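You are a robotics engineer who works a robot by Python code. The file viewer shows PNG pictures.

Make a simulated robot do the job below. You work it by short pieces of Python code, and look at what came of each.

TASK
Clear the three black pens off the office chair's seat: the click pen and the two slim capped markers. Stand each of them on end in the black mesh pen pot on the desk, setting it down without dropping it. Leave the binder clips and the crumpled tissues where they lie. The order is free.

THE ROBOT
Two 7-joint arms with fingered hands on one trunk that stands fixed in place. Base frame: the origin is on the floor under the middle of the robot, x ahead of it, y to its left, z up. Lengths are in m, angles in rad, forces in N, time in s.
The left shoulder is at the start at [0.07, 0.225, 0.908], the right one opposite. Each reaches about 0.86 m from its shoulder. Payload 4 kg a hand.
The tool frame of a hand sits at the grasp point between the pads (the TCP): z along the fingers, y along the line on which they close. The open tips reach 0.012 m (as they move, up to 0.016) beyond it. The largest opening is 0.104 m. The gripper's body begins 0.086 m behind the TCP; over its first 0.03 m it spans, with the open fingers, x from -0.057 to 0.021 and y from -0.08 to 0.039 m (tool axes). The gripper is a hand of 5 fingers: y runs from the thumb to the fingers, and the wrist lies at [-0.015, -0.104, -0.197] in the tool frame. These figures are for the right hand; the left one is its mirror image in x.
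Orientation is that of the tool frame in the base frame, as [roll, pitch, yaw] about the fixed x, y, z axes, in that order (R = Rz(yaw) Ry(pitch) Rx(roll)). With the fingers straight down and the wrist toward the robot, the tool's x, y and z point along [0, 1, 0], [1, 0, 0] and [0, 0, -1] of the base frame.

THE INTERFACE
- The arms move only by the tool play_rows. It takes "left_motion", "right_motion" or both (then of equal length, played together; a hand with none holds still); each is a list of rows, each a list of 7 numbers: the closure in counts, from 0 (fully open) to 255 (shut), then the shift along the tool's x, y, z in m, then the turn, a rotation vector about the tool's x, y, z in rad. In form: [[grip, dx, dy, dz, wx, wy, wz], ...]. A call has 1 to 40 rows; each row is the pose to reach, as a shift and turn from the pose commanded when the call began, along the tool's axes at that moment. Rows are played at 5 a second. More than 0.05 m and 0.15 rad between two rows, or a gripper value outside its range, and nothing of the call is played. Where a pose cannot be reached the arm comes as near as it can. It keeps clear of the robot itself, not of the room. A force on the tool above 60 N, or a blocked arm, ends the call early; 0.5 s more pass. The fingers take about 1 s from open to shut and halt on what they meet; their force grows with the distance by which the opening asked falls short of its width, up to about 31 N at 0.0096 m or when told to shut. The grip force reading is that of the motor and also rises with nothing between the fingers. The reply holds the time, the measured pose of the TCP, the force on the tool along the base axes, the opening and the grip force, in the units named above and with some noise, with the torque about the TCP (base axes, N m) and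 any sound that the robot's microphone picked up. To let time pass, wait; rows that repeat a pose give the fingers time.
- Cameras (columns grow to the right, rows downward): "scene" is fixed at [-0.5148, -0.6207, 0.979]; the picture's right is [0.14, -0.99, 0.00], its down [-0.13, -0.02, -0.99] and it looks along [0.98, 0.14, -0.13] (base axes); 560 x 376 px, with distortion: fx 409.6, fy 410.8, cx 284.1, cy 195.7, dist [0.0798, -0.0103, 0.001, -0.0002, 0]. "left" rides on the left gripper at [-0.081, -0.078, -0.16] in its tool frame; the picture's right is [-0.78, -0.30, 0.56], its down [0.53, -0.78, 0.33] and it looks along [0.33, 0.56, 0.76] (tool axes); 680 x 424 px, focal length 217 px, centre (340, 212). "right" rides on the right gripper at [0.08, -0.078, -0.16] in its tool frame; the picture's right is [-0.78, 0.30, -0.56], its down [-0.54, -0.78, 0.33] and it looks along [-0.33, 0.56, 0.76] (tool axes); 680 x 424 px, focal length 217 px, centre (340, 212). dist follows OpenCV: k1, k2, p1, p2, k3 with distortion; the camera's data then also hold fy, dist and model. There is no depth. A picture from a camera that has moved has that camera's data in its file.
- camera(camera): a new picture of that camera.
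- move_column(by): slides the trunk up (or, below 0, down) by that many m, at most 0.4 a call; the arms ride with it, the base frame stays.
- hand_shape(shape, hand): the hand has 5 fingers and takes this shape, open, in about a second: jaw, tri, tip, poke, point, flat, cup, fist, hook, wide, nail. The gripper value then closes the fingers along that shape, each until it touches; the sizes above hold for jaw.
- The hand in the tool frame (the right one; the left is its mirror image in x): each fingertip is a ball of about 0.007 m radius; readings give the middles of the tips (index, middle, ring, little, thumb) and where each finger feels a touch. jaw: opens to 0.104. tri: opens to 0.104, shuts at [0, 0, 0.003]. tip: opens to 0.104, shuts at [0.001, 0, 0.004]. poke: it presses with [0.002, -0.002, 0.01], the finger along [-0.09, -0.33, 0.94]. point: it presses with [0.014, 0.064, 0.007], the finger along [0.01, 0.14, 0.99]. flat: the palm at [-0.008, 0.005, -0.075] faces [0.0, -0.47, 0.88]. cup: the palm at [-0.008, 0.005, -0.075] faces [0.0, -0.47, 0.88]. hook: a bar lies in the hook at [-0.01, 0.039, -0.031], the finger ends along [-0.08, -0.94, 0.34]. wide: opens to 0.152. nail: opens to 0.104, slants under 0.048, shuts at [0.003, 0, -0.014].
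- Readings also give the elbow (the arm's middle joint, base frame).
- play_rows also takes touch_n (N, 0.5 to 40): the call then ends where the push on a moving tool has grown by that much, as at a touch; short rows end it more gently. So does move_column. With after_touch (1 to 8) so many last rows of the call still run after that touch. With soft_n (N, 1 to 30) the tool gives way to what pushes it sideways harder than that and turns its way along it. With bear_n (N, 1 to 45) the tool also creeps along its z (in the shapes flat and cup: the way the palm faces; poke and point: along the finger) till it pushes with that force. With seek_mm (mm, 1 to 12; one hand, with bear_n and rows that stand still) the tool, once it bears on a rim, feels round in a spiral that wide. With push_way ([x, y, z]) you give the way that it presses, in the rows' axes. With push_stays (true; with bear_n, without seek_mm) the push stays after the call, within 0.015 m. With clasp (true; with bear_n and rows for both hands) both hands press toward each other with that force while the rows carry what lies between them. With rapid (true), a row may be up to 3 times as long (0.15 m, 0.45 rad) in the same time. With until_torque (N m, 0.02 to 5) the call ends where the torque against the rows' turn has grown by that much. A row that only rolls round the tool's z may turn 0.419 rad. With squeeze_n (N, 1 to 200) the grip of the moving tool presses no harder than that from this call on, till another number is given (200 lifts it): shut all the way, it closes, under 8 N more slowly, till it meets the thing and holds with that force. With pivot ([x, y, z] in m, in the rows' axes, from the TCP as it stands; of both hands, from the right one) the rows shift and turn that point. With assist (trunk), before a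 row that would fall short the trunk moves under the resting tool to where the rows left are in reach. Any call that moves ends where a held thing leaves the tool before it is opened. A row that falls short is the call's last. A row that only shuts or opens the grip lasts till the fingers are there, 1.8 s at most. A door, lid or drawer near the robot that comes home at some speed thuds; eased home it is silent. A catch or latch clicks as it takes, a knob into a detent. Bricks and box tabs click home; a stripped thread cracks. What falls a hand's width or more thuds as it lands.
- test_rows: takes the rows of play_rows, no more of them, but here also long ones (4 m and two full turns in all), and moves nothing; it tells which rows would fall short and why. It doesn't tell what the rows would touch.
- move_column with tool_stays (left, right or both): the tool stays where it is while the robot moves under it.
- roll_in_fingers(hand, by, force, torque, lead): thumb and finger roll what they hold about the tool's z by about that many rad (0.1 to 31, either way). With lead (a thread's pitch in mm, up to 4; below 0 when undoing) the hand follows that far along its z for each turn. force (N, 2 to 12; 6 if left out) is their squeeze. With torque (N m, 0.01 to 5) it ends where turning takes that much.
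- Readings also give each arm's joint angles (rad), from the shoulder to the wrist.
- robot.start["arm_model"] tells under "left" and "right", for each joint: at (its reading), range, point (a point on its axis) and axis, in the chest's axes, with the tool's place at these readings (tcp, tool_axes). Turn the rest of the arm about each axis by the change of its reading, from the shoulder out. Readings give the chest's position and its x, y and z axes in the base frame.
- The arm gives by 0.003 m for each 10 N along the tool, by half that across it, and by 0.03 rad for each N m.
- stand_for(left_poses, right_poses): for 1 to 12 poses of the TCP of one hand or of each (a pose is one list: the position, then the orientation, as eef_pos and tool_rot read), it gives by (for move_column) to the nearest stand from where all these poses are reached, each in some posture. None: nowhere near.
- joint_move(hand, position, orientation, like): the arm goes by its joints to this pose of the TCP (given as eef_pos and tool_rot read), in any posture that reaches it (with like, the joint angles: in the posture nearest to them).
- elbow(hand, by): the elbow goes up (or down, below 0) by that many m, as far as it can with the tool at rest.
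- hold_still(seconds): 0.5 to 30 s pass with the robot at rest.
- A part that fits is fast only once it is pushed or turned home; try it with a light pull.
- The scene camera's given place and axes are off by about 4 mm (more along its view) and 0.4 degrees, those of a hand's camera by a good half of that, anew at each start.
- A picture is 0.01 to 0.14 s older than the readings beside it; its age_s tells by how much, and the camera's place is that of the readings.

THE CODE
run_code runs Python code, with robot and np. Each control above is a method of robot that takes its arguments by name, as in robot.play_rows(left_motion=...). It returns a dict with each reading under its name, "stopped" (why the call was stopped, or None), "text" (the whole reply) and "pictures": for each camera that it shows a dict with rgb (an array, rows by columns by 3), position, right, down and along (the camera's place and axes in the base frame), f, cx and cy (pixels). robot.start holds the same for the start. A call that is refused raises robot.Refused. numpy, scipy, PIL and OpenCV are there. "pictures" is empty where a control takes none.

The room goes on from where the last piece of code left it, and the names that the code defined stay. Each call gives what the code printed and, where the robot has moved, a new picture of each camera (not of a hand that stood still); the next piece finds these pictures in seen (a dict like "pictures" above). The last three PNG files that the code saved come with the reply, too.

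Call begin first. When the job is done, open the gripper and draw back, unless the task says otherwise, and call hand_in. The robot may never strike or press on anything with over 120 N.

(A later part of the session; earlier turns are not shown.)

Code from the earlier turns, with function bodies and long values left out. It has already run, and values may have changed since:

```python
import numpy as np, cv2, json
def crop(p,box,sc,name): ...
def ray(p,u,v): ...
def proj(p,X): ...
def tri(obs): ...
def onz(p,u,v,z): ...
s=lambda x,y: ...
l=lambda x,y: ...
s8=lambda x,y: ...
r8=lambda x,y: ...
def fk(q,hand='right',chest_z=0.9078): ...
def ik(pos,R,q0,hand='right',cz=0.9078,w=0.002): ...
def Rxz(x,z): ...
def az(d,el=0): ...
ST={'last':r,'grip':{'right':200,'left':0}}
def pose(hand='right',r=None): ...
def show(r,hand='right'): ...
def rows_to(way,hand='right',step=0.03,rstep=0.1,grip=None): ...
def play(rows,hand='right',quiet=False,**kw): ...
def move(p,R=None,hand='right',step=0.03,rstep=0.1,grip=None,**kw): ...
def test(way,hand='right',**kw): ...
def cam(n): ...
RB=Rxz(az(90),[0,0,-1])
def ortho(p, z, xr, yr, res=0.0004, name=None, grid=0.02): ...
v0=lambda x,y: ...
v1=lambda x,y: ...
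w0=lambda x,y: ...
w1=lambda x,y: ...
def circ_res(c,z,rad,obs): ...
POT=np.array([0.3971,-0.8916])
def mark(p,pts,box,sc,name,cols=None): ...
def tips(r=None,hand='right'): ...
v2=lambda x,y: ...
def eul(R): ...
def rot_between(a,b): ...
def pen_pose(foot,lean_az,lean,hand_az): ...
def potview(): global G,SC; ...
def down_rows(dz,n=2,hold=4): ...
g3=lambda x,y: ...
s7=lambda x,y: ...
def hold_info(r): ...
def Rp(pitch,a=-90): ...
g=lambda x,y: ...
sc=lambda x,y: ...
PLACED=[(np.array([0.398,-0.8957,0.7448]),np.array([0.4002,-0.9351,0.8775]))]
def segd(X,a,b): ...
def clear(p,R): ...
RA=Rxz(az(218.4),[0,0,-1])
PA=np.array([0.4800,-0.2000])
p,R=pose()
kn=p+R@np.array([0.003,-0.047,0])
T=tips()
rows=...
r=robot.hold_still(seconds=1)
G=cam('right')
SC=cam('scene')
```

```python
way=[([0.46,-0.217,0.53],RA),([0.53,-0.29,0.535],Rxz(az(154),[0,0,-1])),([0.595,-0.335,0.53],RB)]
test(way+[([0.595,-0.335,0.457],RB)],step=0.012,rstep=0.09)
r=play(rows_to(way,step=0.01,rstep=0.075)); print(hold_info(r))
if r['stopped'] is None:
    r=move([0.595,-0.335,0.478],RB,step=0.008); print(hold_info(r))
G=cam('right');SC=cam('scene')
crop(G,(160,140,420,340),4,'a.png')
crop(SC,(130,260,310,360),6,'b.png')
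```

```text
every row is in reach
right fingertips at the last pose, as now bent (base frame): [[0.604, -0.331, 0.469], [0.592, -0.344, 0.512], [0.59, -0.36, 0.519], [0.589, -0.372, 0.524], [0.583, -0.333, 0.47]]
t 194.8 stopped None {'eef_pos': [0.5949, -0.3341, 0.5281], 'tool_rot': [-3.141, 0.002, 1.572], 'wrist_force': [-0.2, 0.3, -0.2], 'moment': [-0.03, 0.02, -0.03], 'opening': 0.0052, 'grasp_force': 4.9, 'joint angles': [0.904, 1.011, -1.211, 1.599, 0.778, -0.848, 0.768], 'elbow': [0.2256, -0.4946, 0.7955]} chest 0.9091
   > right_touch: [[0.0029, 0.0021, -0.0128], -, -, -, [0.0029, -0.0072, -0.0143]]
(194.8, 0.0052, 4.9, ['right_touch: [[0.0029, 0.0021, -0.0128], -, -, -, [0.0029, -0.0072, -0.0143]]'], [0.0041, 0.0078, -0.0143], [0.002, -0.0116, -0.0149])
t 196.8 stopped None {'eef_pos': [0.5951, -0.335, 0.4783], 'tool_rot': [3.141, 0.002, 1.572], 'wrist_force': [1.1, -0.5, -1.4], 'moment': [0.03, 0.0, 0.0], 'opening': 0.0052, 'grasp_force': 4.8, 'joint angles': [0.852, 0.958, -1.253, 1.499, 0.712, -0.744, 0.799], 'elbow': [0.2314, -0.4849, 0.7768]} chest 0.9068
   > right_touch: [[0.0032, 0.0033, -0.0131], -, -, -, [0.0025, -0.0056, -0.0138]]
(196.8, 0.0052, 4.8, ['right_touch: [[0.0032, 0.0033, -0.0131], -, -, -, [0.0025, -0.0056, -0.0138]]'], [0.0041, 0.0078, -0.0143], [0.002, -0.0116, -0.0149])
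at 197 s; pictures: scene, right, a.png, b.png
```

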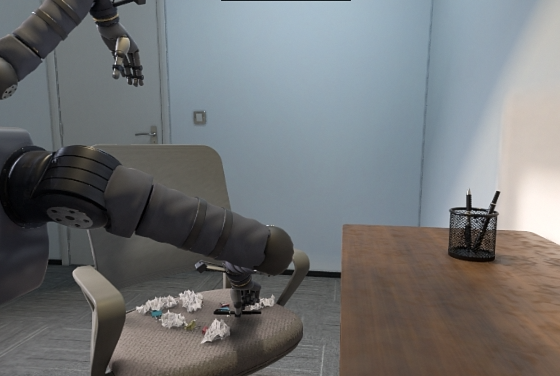

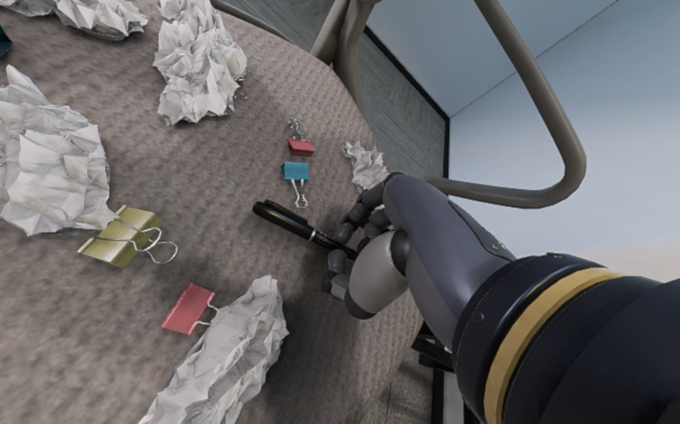

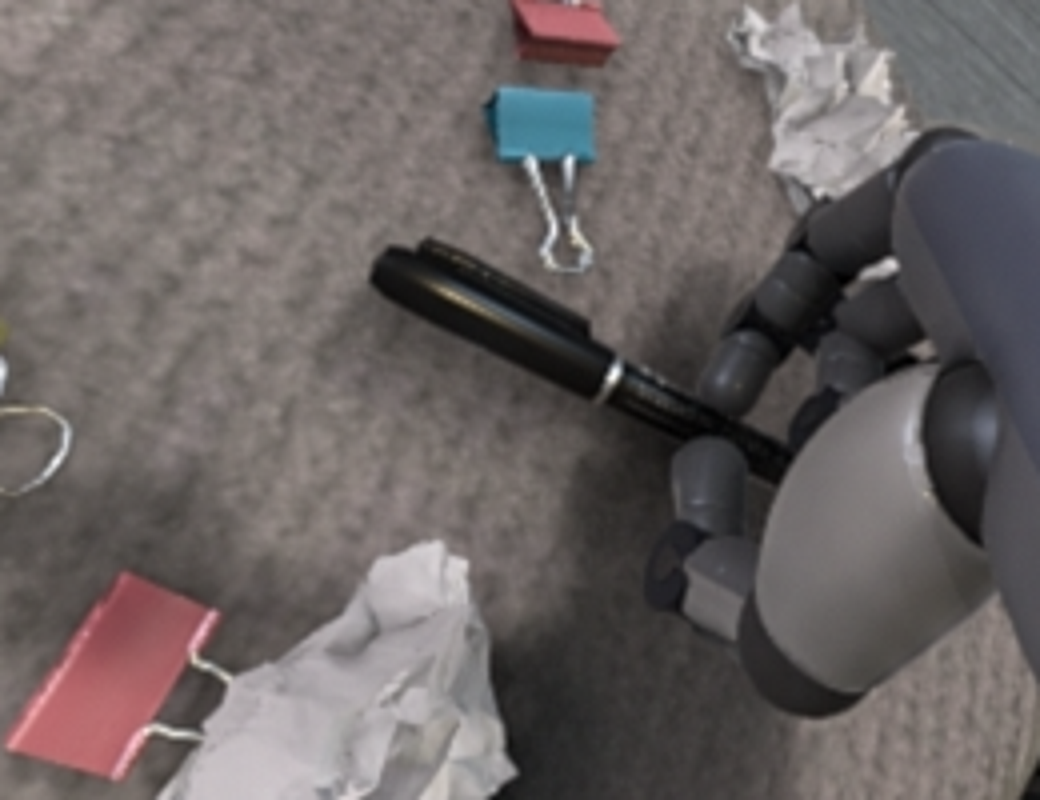

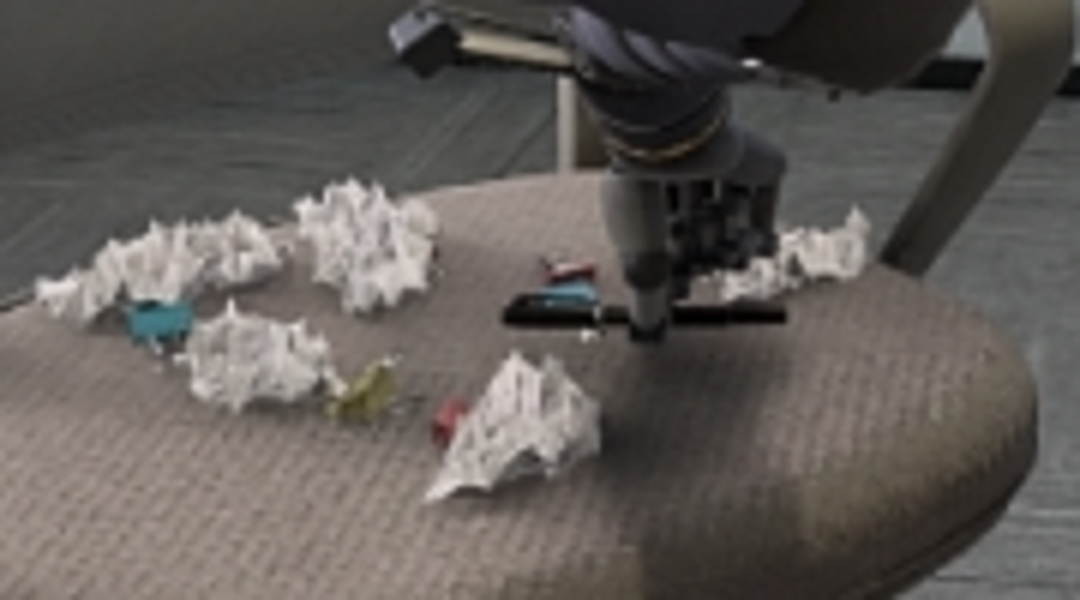

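```python
r=move([0.595,-0.335,0.453],RB,step=0.0015,touch_n=1.5); print(hold_info(r))
r=play([[g_,0,0,0,0,0,0] for g_ in (238,230,222,214,206,200,200)],quiet=True)
r=play(rows_to([([0.595,-0.335,0.49],RB),([0.595,-0.372,0.50],RB)],step=0.008))
G=cam('right');SC=cam('scene')
crop(G,(160,140,420,340),4,'a.png')
ortho(G,0.4705,(0.54,0.65),(-0.42,-0.24),res=0.0002,grid=0.01,name='c.png')
```

```text
t 200.5 stopped stopped in row 16 (right hand): the force on the tool changed by as much as was asked; the commanded pose now lies on the row's line, as far along as the tool got {'eef_pos': [0.5946, -0.3358, 0.4578], 'tool_rot': [-3.14, -0.006, 1.573], 'wrist_force': [-0.8, 0.2, 0.9], 'moment': [0.0, 0.01, 0.0], 'opening': 0.0053, 'grasp_force': 5.2, 'joint angles': [0.824, 0.932, -1.255, 1.447, 0.702, -0.698, 0.798], 'elbow': [0.2285, -0.4787, 0.7683]} chest 0.9068
   > right_touch: [[0.0037, 0.0032, -0.0121], -, -, -, [0.003, -0.0065, -0.0146]]
   > stopped in row 16 (right hand): the force on the tool changed by as much as was asked; the commanded pose now lies on the row's line, as far along as the tool got
(200.5, 0.0053, 5.2, ['right_touch: [[0.0037, 0.0032, -0.0121], -, -, -, [0.003, -0.0065, -0.0146]]'], [0.0041, 0.0078, -0.0143], [0.003, -0.0119, -0.0162])
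t 205.2 stopped None {'eef_pos': [0.596, -0.3719, 0.5006], 'tool_rot': [3.141, 0.004, 1.573], 'wrist_force': [-0.6, 1.2, 0.2], 'moment': [-0.03, -0.01, 0.01], 'opening': 0.0235, 'grasp_force': 0.1, 'joint angles': [0.871, 1.03, -1.227, 1.496, 0.833, -0.728, 0.681], 'elbow': [0.2152, -0.4988, 0.7929]} chest 0.9068
at 205 s; pictures: scene, right, a.png, c.png
```

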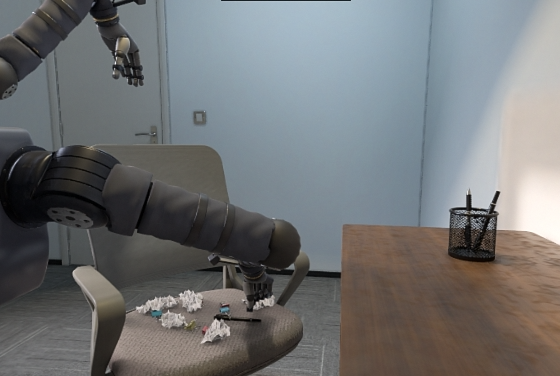

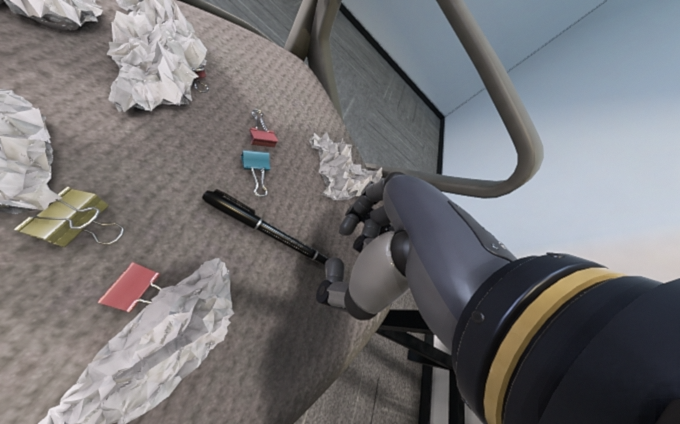

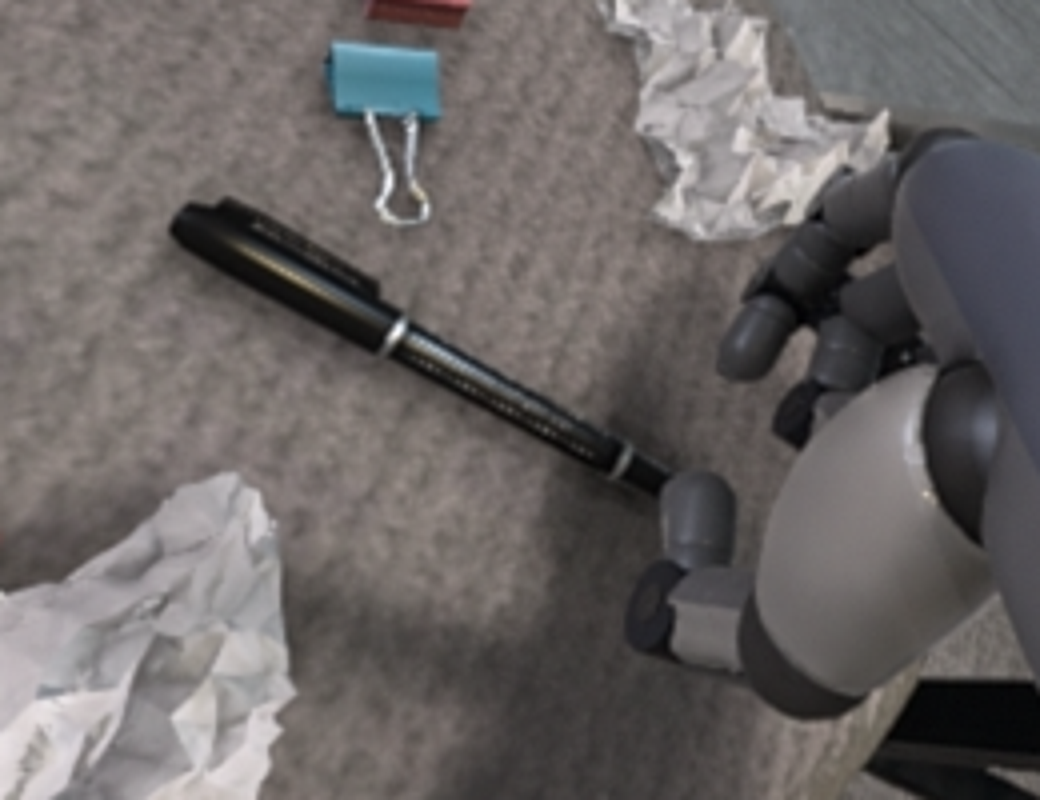

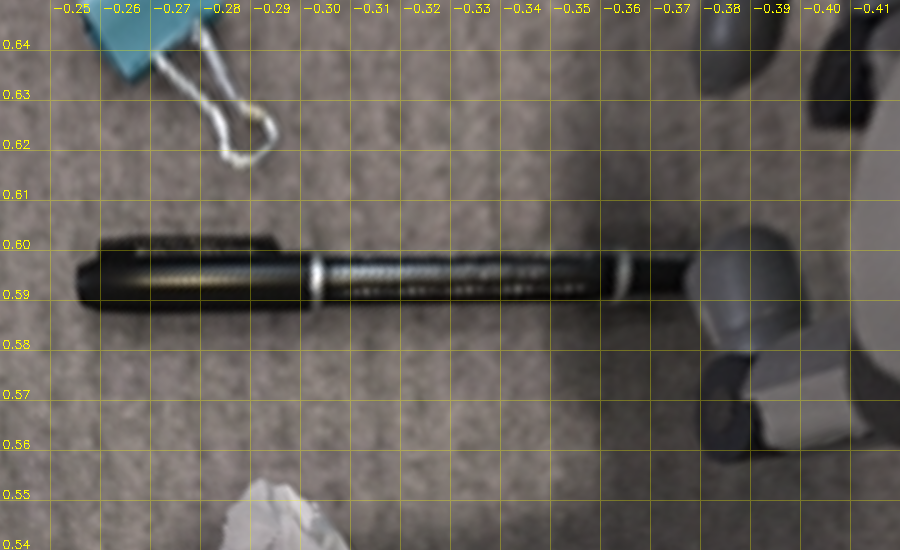

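```python
RA2=Rxz(az(90.8),[0,0,-1])
r=move([0.5952,-0.366,0.472],RA2,step=0.008)
r=move([0.5952,-0.366,0.452],RA2,step=0.002,touch_n=2.0)
G=cam('right'); crop(G,(160,140,420,340),4,'c.png')
r=play([[200,0,0,0,0,0,0]]*4,bear_n=3.5,quiet=True)
r=play([[255,0,0,0,0,0,0]]*4,bear_n=3.5,squeeze_n=5); print(hold_info(r))
r=play([[255,0,0,-0.007*i,0,0,0] for i in (1,2,3,4)],quiet=True); print(hold_info(r))
for i in range(2):
    r=robot.hold_still(seconds=1.2); ST['last']=r; print(hold_info(r))
G=cam('right'); crop(G,(160,140,420,340),4,'a.png')
crop(cam('scene'),(190,260,310,350),8,'b.png')
```

```text
t 206.5 stopped None {'eef_pos': [0.5944, -0.3661, 0.4723], 'tool_rot': [-3.141, 0.003, 1.582], 'wrist_force': [-0.2, 0.2, 0.1], 'moment': [0.0, -0.01, 0.01], 'opening': 0.0235, 'grasp_force': 0.0, 'joint angles': [0.829, 0.99, -1.232, 1.447, 0.789, -0.679, 0.695], 'elbow': [0.2227, -0.4934, 0.779]} chest 0.9068
t 209.1 stopped stopped in row 10 (right hand): the force on the tool changed by as much as was asked; the commanded pose now lies on the row's line, as far along as the tool got {'eef_pos': [0.5951, -0.3648, 0.4571], 'tool_rot': [3.139, 0.0, 1.58], 'wrist_force': [-0.1, 0.4, 2.3], 'moment': [0.0, 0.02, 0.01], 'opening': 0.0227, 'grasp_force': 0.0, 'joint angles': [0.808, 0.965, -1.232, 1.407, 0.771, -0.648, 0.696], 'elbow': [0.2235, -0.4861, 0.7709]} chest 0.9068
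   > right_touch: [[0.0057, 0.014, -0.0071], -, -, -, -]
   > stopped in row 10 (right hand): the force on the tool changed by as much as was asked; the commanded pose now lies on the row's line, as far along as the tool got
t 211.7 stopped None {'eef_pos': [0.5942, -0.3672, 0.4574], 'tool_rot': [3.139, 0.0, 1.58], 'wrist_force': [0.9, -0.7, 2.4], 'mean force': [0.44, 0.04, 3.04], 'moment': [0.06, -0.04, -0.02], 'opening': 0.0084, 'grasp_force': 5.2, 'joint angles': [0.808, 0.965, -1.232, 1.401, 0.773, -0.644, 0.691], 'elbow': [0.2201, -0.4859, 0.7714]} chest 0.9068
   > right_touch: [[0.0049, 0.009, -0.0117], -, -, -, [0.0039, -0.0069, -0.0136]]
(211.7, 0.0084, 5.2, ['right_touch: [[0.0049, 0.009, -0.0117], -, -, -, [0.0039, -0.0069, -0.0136]]'], [0.0048, 0.0091, -0.0148], [0.003, -0.0129, -0.0157])
(212.8, 0.0049, 5.1, ['right_touch: [[0.0031, 0.0033, -0.0133], -, -, -, [0.0022, -0.0067, -0.0138]]'], [0.0043, 0.0089, -0.0123], [0.0025, -0.0122, -0.0151])
(214.1, 0.0049, 5.4, ['right_touch: [[0.0047, 0.003, -0.0131], -, -, -, [0.002, -0.0075, -0.0138]]'], [0.0043, 0.0089, -0.0123], [0.0025, -0.0122, -0.0151])
(215.2, 0.0049, 4.8, ['right_touch: [[0.0041, 0.0026, -0.0126], -, -, -, [0.0017, -0.0068, -0.0138]]'], [0.0043, 0.0089, -0.0123], [0.0025, -0.0122, -0.0151])
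at 215 s; pictures: scene, right, c.png, a.png, b.png
```

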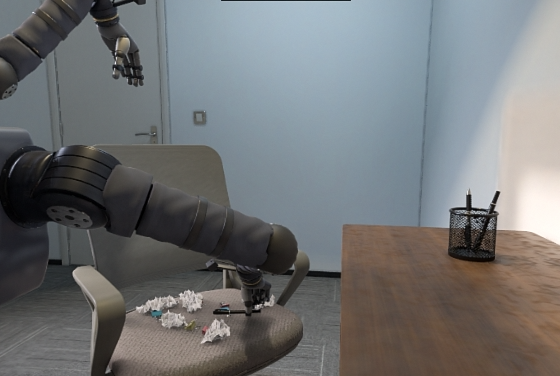

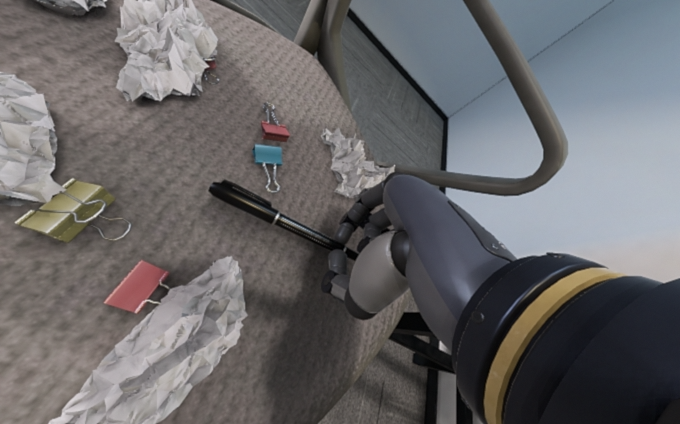

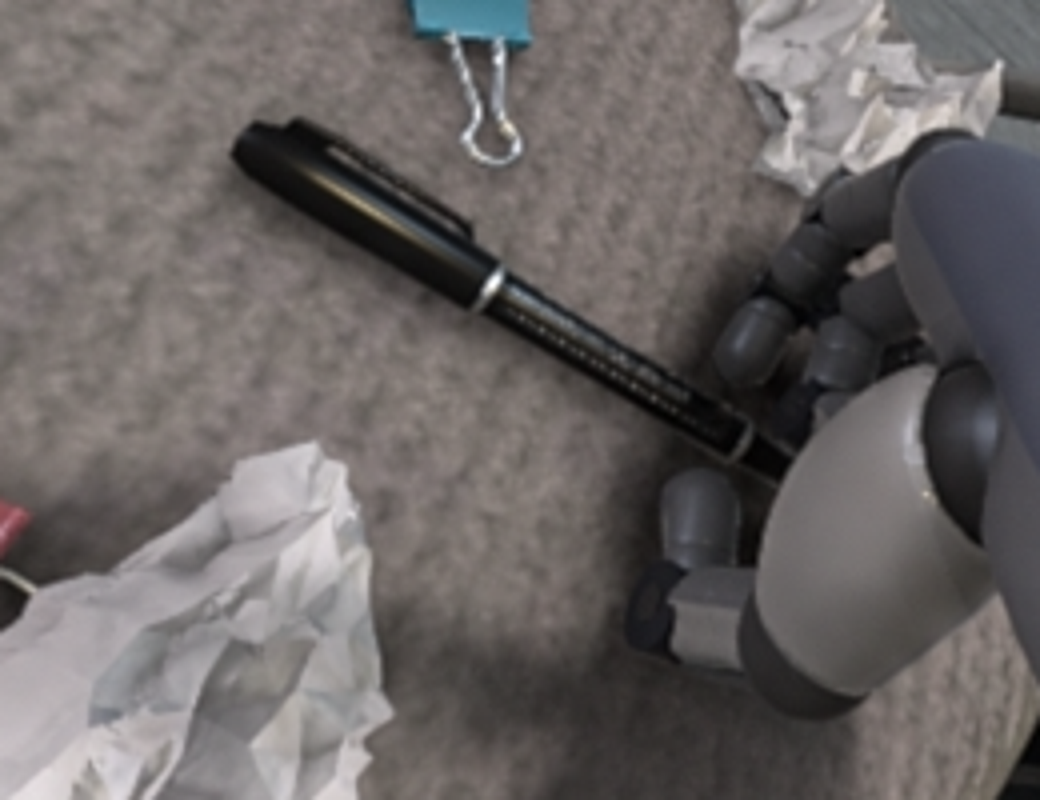

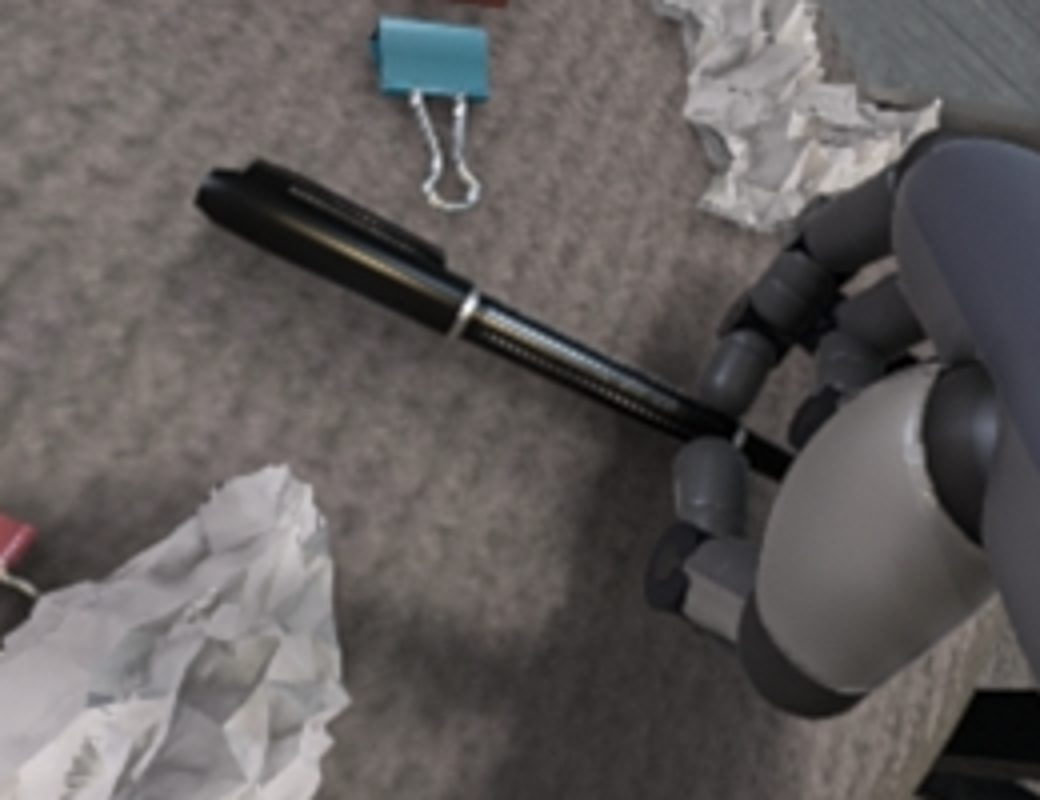

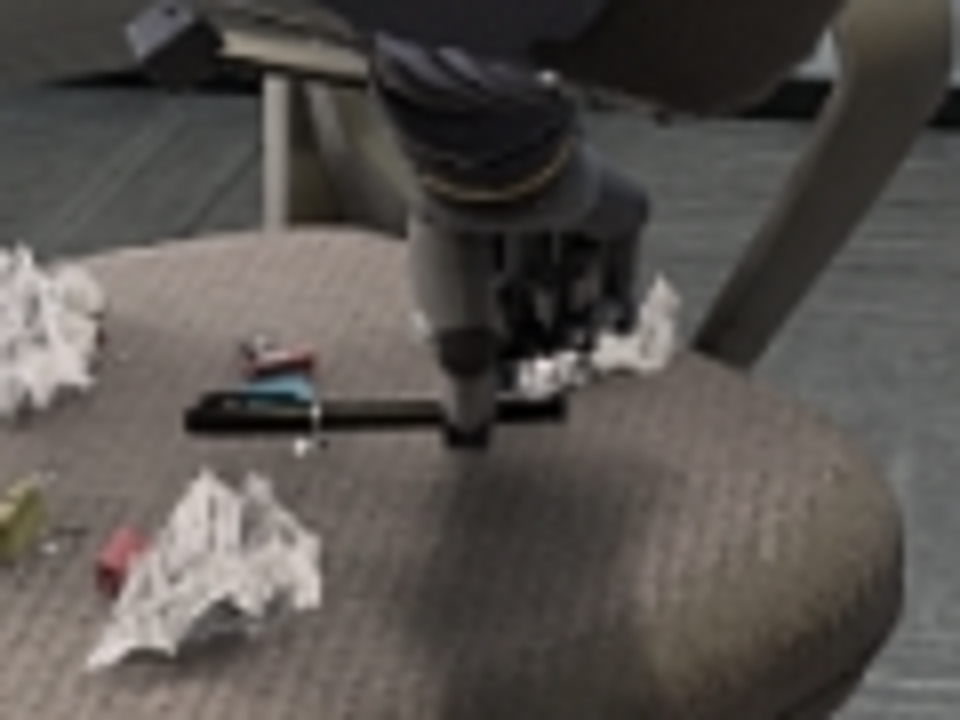

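```python
G=cam('right');SC=cam('scene');p,R=pose()
X,e=tri([(G,160+202/4-.5,140+188/4-.5),(SC,190+185/8-.5,260+419/8-.5)]); f=R.T@(X-p); print(f,e)
d=f-np.array([0.003,-0.002,-0.012]);print(np.linalg.norm(d),d/np.linalg.norm(d))
PEN=dict(foot=f,d=d/np.linalg.norm(d))
qpot=[1.443,1.655,-1.466,1.215,0.337,-0.517,-0.367]
res=[]
for la in (-135,-150,-165,180,160):
  for off in (0.012,0.018):
    lean=np.degrees(np.arctan((0.031-off)/0.09))
    for ha in (-90,-105,-120,-135):
        Fo=POT+off*az(la)[:2]
        pz=pen_pose([*Fo,0.744],la,lean,ha); q,e=ik(pz[0],pz[1],qpot); print(la,off,round(lean,1),ha,clear(*pz),np.round(q,2),round(e,4))
```

```text
[ 0.1088 -0.0148 -0.0119] [[-4.6, -1.5], [0.9, -0.0]]
0.10657836913098648 [ 0.9928 -0.1202  0.0007]
-135 0.012 11.9 -90 [-0.0004  0.0017  0.0153] [ 1.91  1.81 -1.93  1.23 -0.29 -0.39  0.53] 0.0001
-135 0.012 11.9 -105 [-0.0003 -0.0031  0.0232] [ 1.47  1.68 -1.59  1.22 -0.05 -0.73  0.44] 0.0
-135 0.012 11.9 -120 [-0.0008 -0.0052  0.0296] [ 1.41  1.53 -1.48  1.08  0.05 -1.    0.3 ] 0.0
-135 0.012 11.9 -135 [-0.0003 -0.0084  0.0343] [ 1.45  1.32 -1.46  0.79  0.07 -1.18  0.2 ] 0.0
-135 0.018 8.2 -90 [0.0013 0.0022 0.0117] [ 1.87  1.8  -1.91  1.23 -0.34 -0.4   0.53] 0.0001
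-135 0.018 8.2 -105 [ 0.0012 -0.0029  0.0171] [ 1.46  1.68 -1.6   1.22 -0.1  -0.74  0.43] 0.0
-135 0.018 8.2 -120 [ 0.0002 -0.0069  0.0216] [ 1.39  1.53 -1.49  1.08  0.   -1.01  0.3 ] 0.0
-135 0.018 8.2 -135 [-0.0003 -0.0078  0.0248] [ 1.44  1.31 -1.47  0.79  0.03 -1.18  0.22] 0.0
-150 0.012 11.9 -90 [-0.0003  0.0105  0.0066] [ 1.97  1.84 -1.98  1.28 -0.44 -0.43  0.64] 0.0001
-150 0.012 11.9 -105 [-0.0004  0.0059  0.0153] [ 1.48  1.71 -1.64  1.27 -0.15 -0.78  0.55] 0.0
-150 0.012 11.9 -120 [-0.0003  0.0011  0.0232] [ 1.4   1.56 -1.5   1.14 -0.   -1.04  0.39] 0.0
-150 0.012 11.9 -135 [-0.0008 -0.0081  0.0296] [ 1.43  1.36 -1.46  0.88  0.04 -1.23  0.28] 0.0
-150 0.018 8.2 -90 [0.0014 0.0105 0.0056] [ 1.92  1.84 -1.95  1.28 -0.43 -0.43  0.6 ] 0.0001
-150 0.018 8.2 -105 [0.0013 0.0058 0.0117] [ 1.47  1.7  -1.63  1.27 -0.17 -0.78  0.51] 0.0
-150 0.018 8.2 -120 [ 0.0012 -0.0004  0.0171] [ 1.39  1.55 -1.51  1.14 -0.03 -1.05  0.37] 0.0
-150 0.018 8.2 -135 [ 0.0002 -0.0066  0.0216] [ 1.42  1.35 -1.47  0.87  0.01 -1.23  0.27] 0.0
-165 0.012 11.9 -90 [ 0.      0.0194 -0.0024] [ 1.87  1.85 -1.95  1.32 -0.59 -0.51  0.82] 0.0001
-165 0.012 11.9 -105 [-0.0003  0.0147  0.0066] [ 1.48  1.72 -1.67  1.32 -0.24 -0.84  0.64] 0.0
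-165 0.012 11.9 -120 [-0.0004  0.0082  0.0153] [ 1.39  1.58 -1.53  1.2  -0.06 -1.09  0.47] 0.0
-165 0.012 11.9 -135 [-0.0003 -0.0009  0.0232] [ 1.4   1.39 -1.47  0.95  0.   -1.28  0.35] 0.0
-165 0.018 8.2 -90 [ 0.0017  0.0191 -0.0006] [ 1.89  1.85 -1.95  1.32 -0.53 -0.48  0.68] 0.0001
-165 0.018 8.2 -105 [0.0014 0.0143 0.0056] [ 1.47  1.72 -1.66  1.32 -0.23 -0.83  0.57] 0.0
-165 0.018 8.2 -120 [0.0013 0.0068 0.0117] [ 1.38  1.57 -1.53  1.19 -0.07 -1.09  0.42] 0.0
-165 0.018 8.2 -135 [ 0.0012 -0.0021  0.0171] [ 1.4   1.38 -1.48  0.94 -0.02 -1.28  0.32] 0.0
180 0.012 11.9 -90 [ 0.0001  0.0277 -0.011 ] [ 1.72  1.85 -1.9   1.36 -0.67 -0.6   0.94] 0.0001
180 0.012 11.9 -105 [ 0.      0.0229 -0.0024] [ 1.46  1.73 -1.69  1.35 -0.31 -0.9   0.7 ] 0.0
180 0.012 11.9 -120 [-0.0003  0.0151  0.0066] [ 1.37  1.59 -1.55  1.24 -0.12 -1.14  0.53] 0.0
180 0.012 11.9 -135 [-0.0004  0.0027  0.0153] [ 1.38  1.41 -1.48  1.   -0.04 -1.33  0.41] 0.0
180 0.018 8.2 -90 [ 0.0019  0.0272 -0.0066] [ 1.81  1.86 -1.92  1.36 -0.6  -0.54  0.77] 0.0001
180 0.018 8.2 -105 [ 0.0017  0.0223 -0.0006] [ 1.46  1.73 -1.68  1.36 -0.28 -0.88  0.61] 0.0
180 0.018 8.2 -120 [0.0014 0.0138 0.0056] [ 1.37  1.58 -1.55  1.24 -0.12 -1.14  0.46] 0.0
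180 0.018 8.2 -135 [0.0013 0.0008 0.0117] [ 1.38  1.4  -1.49  0.99 -0.05 -1.32  0.36] 0.0
160 0.012 11.9 -90 [ 0.0001  0.034  -0.021 ] [ 1.59  1.84 -1.86  1.4  -0.73 -0.71  0.99] 0.0001
160 0.012 11.9 -105 [ 0.0001  0.0284 -0.0137] [ 1.42  1.72 -1.7   1.39 -0.38 -0.98  0.74] 0.0
160 0.012 11.9 -120 [ 0.0001  0.0227 -0.0053] [ 1.35  1.58 -1.57  1.27 -0.19 -1.21  0.58] 0.0
160 0.012 11.9 -135 [-0.0002  0.0088  0.0036] [ 1.35  1.41 -1.5   1.05 -0.1  -1.39  0.47] 0.0
160 0.018 8.2 -90 [ 0.0019  0.0327 -0.0135] [ 1.7   1.86 -1.88  1.41 -0.65 -0.63  0.82] 0.0001
160 0.018 8.2 -105 [ 0.0019  0.027  -0.0084] [ 1.44  1.73 -1.69  1.39 -0.33 -0.94  0.64] 0.0
160 0.018 8.2 -120 [ 0.0018  0.0213 -0.0026] [ 1.36  1.58 -1.56  1.28 -0.17 -1.19  0.5 ] 0.0
160 0.018 8.2 -135 [0.0015 0.0073 0.0036] [ 1.36  1.4  -1.5   1.04 -0.09 -1.38  0.4 ] 0.0
at 215 s; pictures: none, as the robot has not moved
```

```python
way=[([0.592,-0.36,0.535],Rp(80)),([0.586,-0.345,0.60],Rp(50)),([0.58,-0.35,0.67],Rp(20))]
way2=[([0.53,-0.45,0.92],Rp(15)),([0.47,-0.62,0.99],Rp(12)),([0.40,-0.83,0.99],Rp(12))]
r=play(rows_to(way,step=0.012,rstep=0.06),quiet=True); print(r['stopped'],hold_info(r))
if r['stopped'] is None and r['right_opening']>0.0038:
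    r=play(rows_to(way2[:1],step=0.018,rstep=0.06),quiet=True); print(r['stopped'],hold_info(r))
    if r['stopped'] is None and r['right_opening']>0.003:
        r=play(rows_to(way2[1:],step=0.018,rstep=0.06)); print(hold_info(r))
G=cam('right'); crop(G,(160,140,420,340),4,'a.png')
SC=cam('scene');crop(SC,(370,80,530,280),6,'b.png')
```

```text
None (220.3, 0.0055, 4.7, ['right_touch: [[0.0044, 0.0026, -0.0135], -, -, -, [0.0037, -0.0069, -0.0125]]'], [0.0039, 0.0084, -0.0137], [0.0025, -0.0126, -0.015])
None (223.8, 0.005, 5.6, ['right_touch: [[0.0044, 0.0029, -0.013], -, -, -, [0.0028, -0.0068, -0.013]]'], [0.0039, 0.0084, -0.0137], [0.0018, -0.0121, -0.0149])
t 229.1 stopped None {'eef_pos': [0.4, -0.8293, 0.9909], 'tool_rot': [3.114, 1.363, 1.543], 'wrist_force': [0.2, 1.1, 0.2], 'moment': [-0.01, 0.01, 0.01], 'opening': 0.005, 'grasp_force': 4.8, 'joint angles': [1.679, 1.745, -1.211, 1.522, 0.621, -0.909, -0.649], 'elbow': [0.0296, -0.5514, 0.9094]} chest 0.9053
   > right_touch: [[0.0029, 0.0037, -0.0129], -, -, -, [0.0026, -0.0072, -0.0134]]
(229.1, 0.005, 4.8, ['right_touch: [[0.0029, 0.0037, -0.0129], -, -, -, [0.0026, -0.0072, -0.0134]]'], [0.0039, 0.0084, -0.0137], [0.0018, -0.0121, -0.0149])
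at 229 s; pictures: scene, right, a.png, b.png
```

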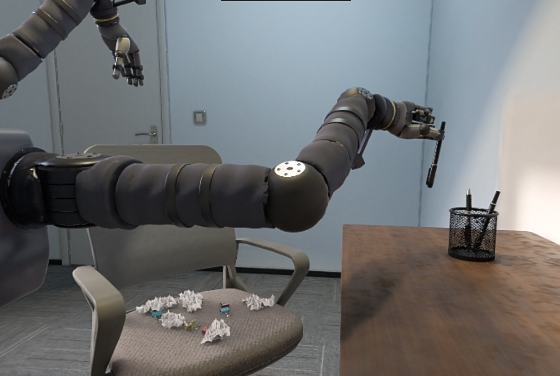

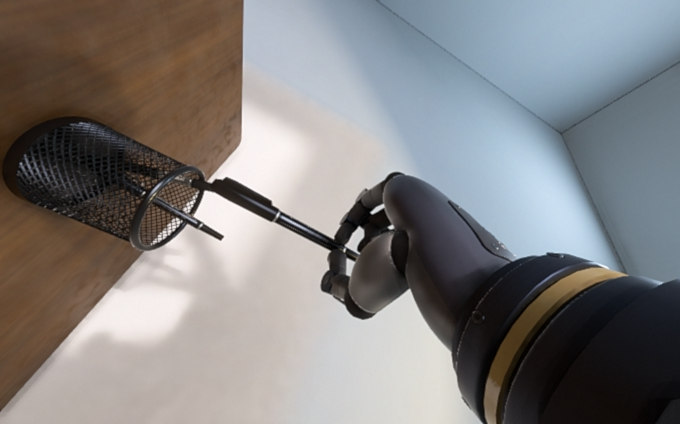

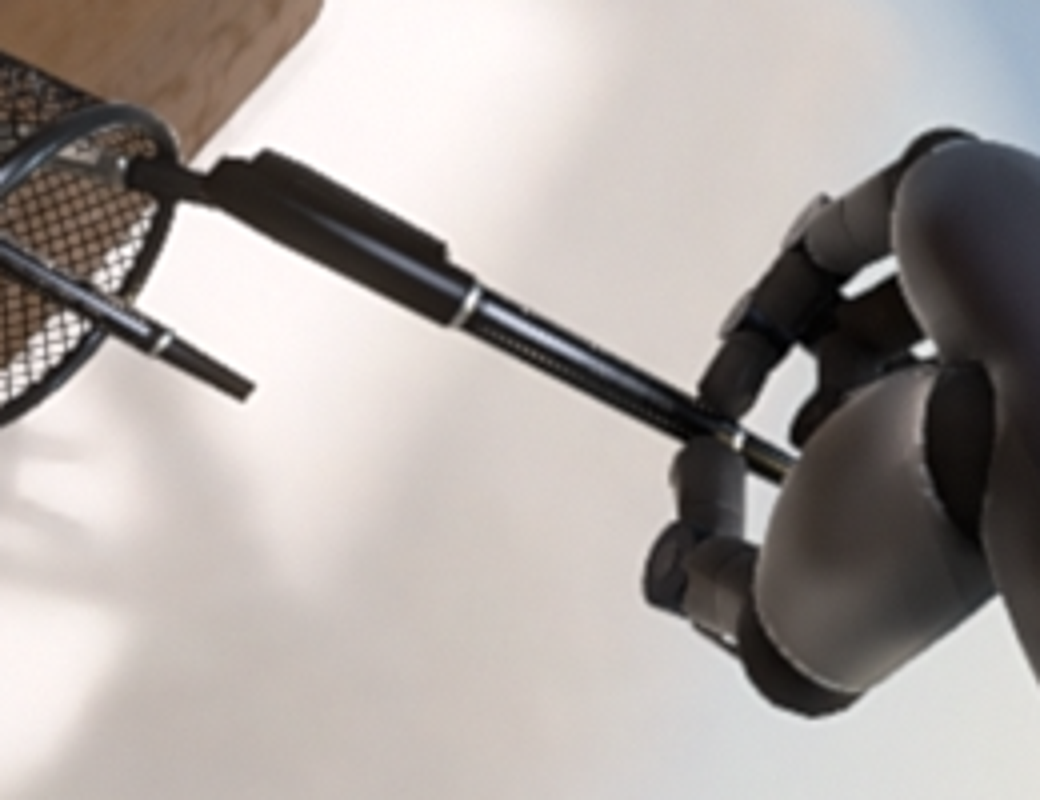

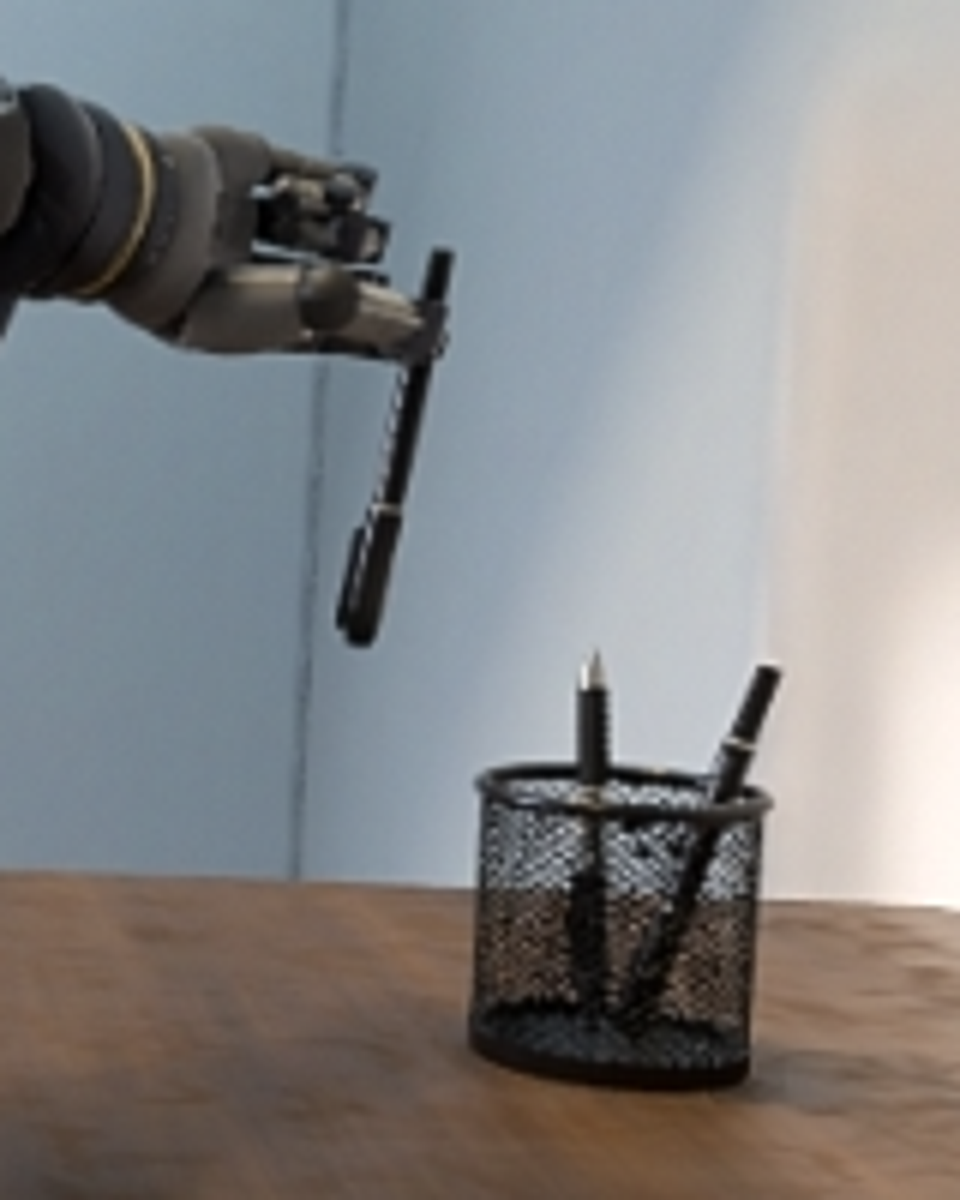

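```python
p,R=pose()
out={}
for n,o in dict(foot=[g(212,176),sc(359,646)],ring=[g(467,305),sc(388,511)]).items():
    X,e=tri(o); out[n]=R.T@(X-p); print(n,X,e,'tool',out[n])
d=out['foot']-np.array([0.003,-0.002,-0.012]);print(d/np.linalg.norm(d),np.linalg.norm(d)); d2=out['foot']-out['ring'];print(d2/np.linalg.norm(d2))
PEN=dict(foot=out['foot'],d=d/np.linalg.norm(d))
PLACED[0]=(PLACED[0][0],np.array([0.401,-0.9354,0.8776]))
res=[]
for la in range(30,240,10):
  for off in (0.014,0.019):
    lean=np.degrees(np.arctan((0.031-off)/0.09))
    for ha in (-60,-70,-80,-90,-105,-120):
        Fo=POT+off*az(la)[:2]
        pz=pen_pose([*Fo,0.744],la,lean,ha); c=clear(*pz)
        res.append((min(c[0]*3,c[1],c[2]*0.8),la,off,round(lean,1),ha,c,pz))
res.sort(key=lambda t:-t[0])
for t in res[:16]:
    q,e=ik(*t[6],qpot); print(t[1:6],np.round(q,2),round(e,4))
```

```text
foot [ 0.3931 -0.8003  0.8844] [[-0.6, -0.4], [0.1, -0.2]] tool [ 0.1101 -0.0075 -0.0064]
ring [ 0.3959 -0.8082  0.9313] [[0.1, 0.0], [-0.0, 0.0]] tool [ 0.0626 -0.0044 -0.0084]
[ 0.9973 -0.0512  0.0523] 0.10742084747494014
[ 0.997  -0.0648  0.0417]
(40, 0.019, np.float64(7.6), -60, array([0.0054, 0.0158, 0.0222])) [ 1.36  1.8  -1.53  1.12  0.31  0.28 -0.27] 0.0
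(50, 0.019, np.float64(7.6), -60, array([0.0054, 0.0205, 0.0183])) [ 1.45  1.82 -1.6   1.15  0.36  0.27 -0.35] 0.0
(40, 0.019, np.float64(7.6), -70, array([0.0054, 0.014 , 0.0183])) [ 1.78  1.81 -1.8   1.25  0.28 -0.02 -0.37] 0.0001
(40, 0.014, np.float64(10.7), -60, array([0.0039, 0.016 , 0.0243])) [ 1.3   1.8  -1.49  1.13  0.27  0.27 -0.26] 0.0
(40, 0.014, np.float64(10.7), -70, array([0.0039, 0.0143, 0.0188])) [ 1.72  1.81 -1.76  1.25  0.26 -0.03 -0.38] 0.0001
(50, 0.014, np.float64(10.7), -60, array([0.0039, 0.0208, 0.0188])) [ 1.43  1.82 -1.59  1.16  0.33  0.26 -0.37] 0.0
(190, 0.019, np.float64(7.6), -105, array([0.0039, 0.0172, 0.0166])) [ 1.49  1.74 -1.63  1.34 -0.11 -0.79  0.4 ] 0.0
(170, 0.019, np.float64(7.6), -120, array([0.0039, 0.0184, 0.0146])) [ 1.4   1.6  -1.53  1.27 -0.05 -1.13  0.35] 0.0
(200, 0.019, np.float64(7.6), -90, array([0.0039, 0.0164, 0.0146])) [ 1.9   1.85 -1.89  1.31 -0.22 -0.4   0.33] 0.0001
(210, 0.019, np.float64(7.6), -80, array([0.0039, 0.0143, 0.0146])) [ 2.16  1.91 -1.99  1.22  0.19 -0.11 -0.22] 0.0001
(220, 0.019, np.float64(7.6), -70, array([0.0039, 0.0125, 0.0146])) [ 1.7   1.84 -1.77  1.07  0.55  0.22 -0.34] 0.0
(40, 0.019, np.float64(7.6), -80, array([0.0055, 0.0122, 0.0143])) [ 1.75  1.78 -1.81  1.32 -0.15 -0.3   0.09] 0.0001
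(50, 0.019, np.float64(7.6), -70, array([0.0055, 0.0187, 0.0143])) [ 1.9   1.84 -1.88  1.28  0.24 -0.03 -0.38] 0.0001
(60, 0.019, np.float64(7.6), -60, array([0.0055, 0.0251, 0.0143])) [ 1.54  1.84 -1.67  1.18  0.4   0.27 -0.42] 0.0
(180, 0.019, np.float64(7.6), -120, array([0.0038, 0.0139, 0.0185])) [ 1.4   1.6  -1.52  1.25 -0.02 -1.1   0.33] 0.0
(200, 0.019, np.float64(7.6), -105, array([0.0037, 0.0117, 0.0205])) [ 1.49  1.73 -1.61  1.3  -0.06 -0.77  0.36] 0.0
at 229 s; pictures: none, as the robot has not moved
```

```python
LA,HA=193,-103; FA=POT+0.018*az(LA)[:2]
way=[pen_pose([*FA,0.868],LA,3,HA),pen_pose([*FA,0.79],LA,5,HA),pen_pose([*FA,0.757],LA,7,HA)]
for w in way+[pen_pose([*FA,0.744],LA,7,HA)]: print(clear(*w))
test(way+[pen_pose([*FA,0.742],LA,7,HA)],step=0.012,rstep=0.05)
r=play(rows_to(way[:2],step=0.01,rstep=0.04)); print(hold_info(r))
r=play(rows_to(way[2:],step=0.005,rstep=0.04),touch_n=1.5); print(hold_info(r))
p,R=pose();print('foot',p+R@PEN['foot'])
potview(); crop(SC,(360,150,520,280),6,'b.png')
```

```text
[0.1224 0.0915 0.1409]
[0.0492 0.0294 0.0629]
[0.0165 0.0191 0.03  ]
[0.0036 0.0156 0.017 ]
every row is in reach
right fingertips at the last pose, as now bent (base frame): [[0.376, -0.899, 0.85], [0.373, -0.855, 0.865], [0.369, -0.849, 0.881], [0.367, -0.845, 0.893], [0.357, -0.893, 0.849]]
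t 232.9 stopped None {'eef_pos': [0.3679, -0.91, 0.9], 'tool_rot': [2.185, 1.415, 0.39], 'wrist_force': [0.4, -0.5, 0.2], 'moment': [-0.01, 0.02, 0.01], 'opening': 0.005, 'grasp_force': 4.6, 'joint angles': [1.522, 1.747, -1.487, 1.337, 0.033, -0.742, 0.106], 'elbow': [0.0312, -0.5532, 0.907]} chest 0.9053
   > right_touch: [[0.0031, 0.0025, -0.0114], -, -, -, [0.0029, -0.0071, -0.0136]]
(232.9, 0.005, 4.6, ['right_touch: [[0.0031, 0.0025, -0.0114], -, -, -, [0.0029, -0.0071, -0.0136]]'], [0.0039, 0.0084, -0.0137], [0.0018, -0.0121, -0.0149])
t 234.7 stopped None {'eef_pos': [0.3663, -0.9106, 0.8657], 'tool_rot': [2.154, 1.383, 0.36], 'wrist_force': [0.0, -0.2, -0.1], 'moment': [0.0, -0.01, 0.02], 'opening': 0.0054, 'grasp_force': 4.7, 'joint angles': [1.492, 1.751, -1.578, 1.337, -0.072, -0.74, 0.318], 'elbow': [0.0305, -0.5564, 0.9101]} chest 0.9053
   > right_touch: [[0.0034, 0.0031, -0.0135], -, -, -, [0.0028, -0.006, -0.0131]]
(234.7, 0.0054, 4.7, ['right_touch: [[0.0034, 0.0031, -0.0135], -, -, -, [0.0028, -0.006, -0.0131]]'], [0.0039, 0.0084, -0.0137], [0.0024, -0.0132, -0.015])
foot [ 0.3797 -0.8955  0.757 ]
at 235 s; pictures: scene, right, a.png, b.png
```

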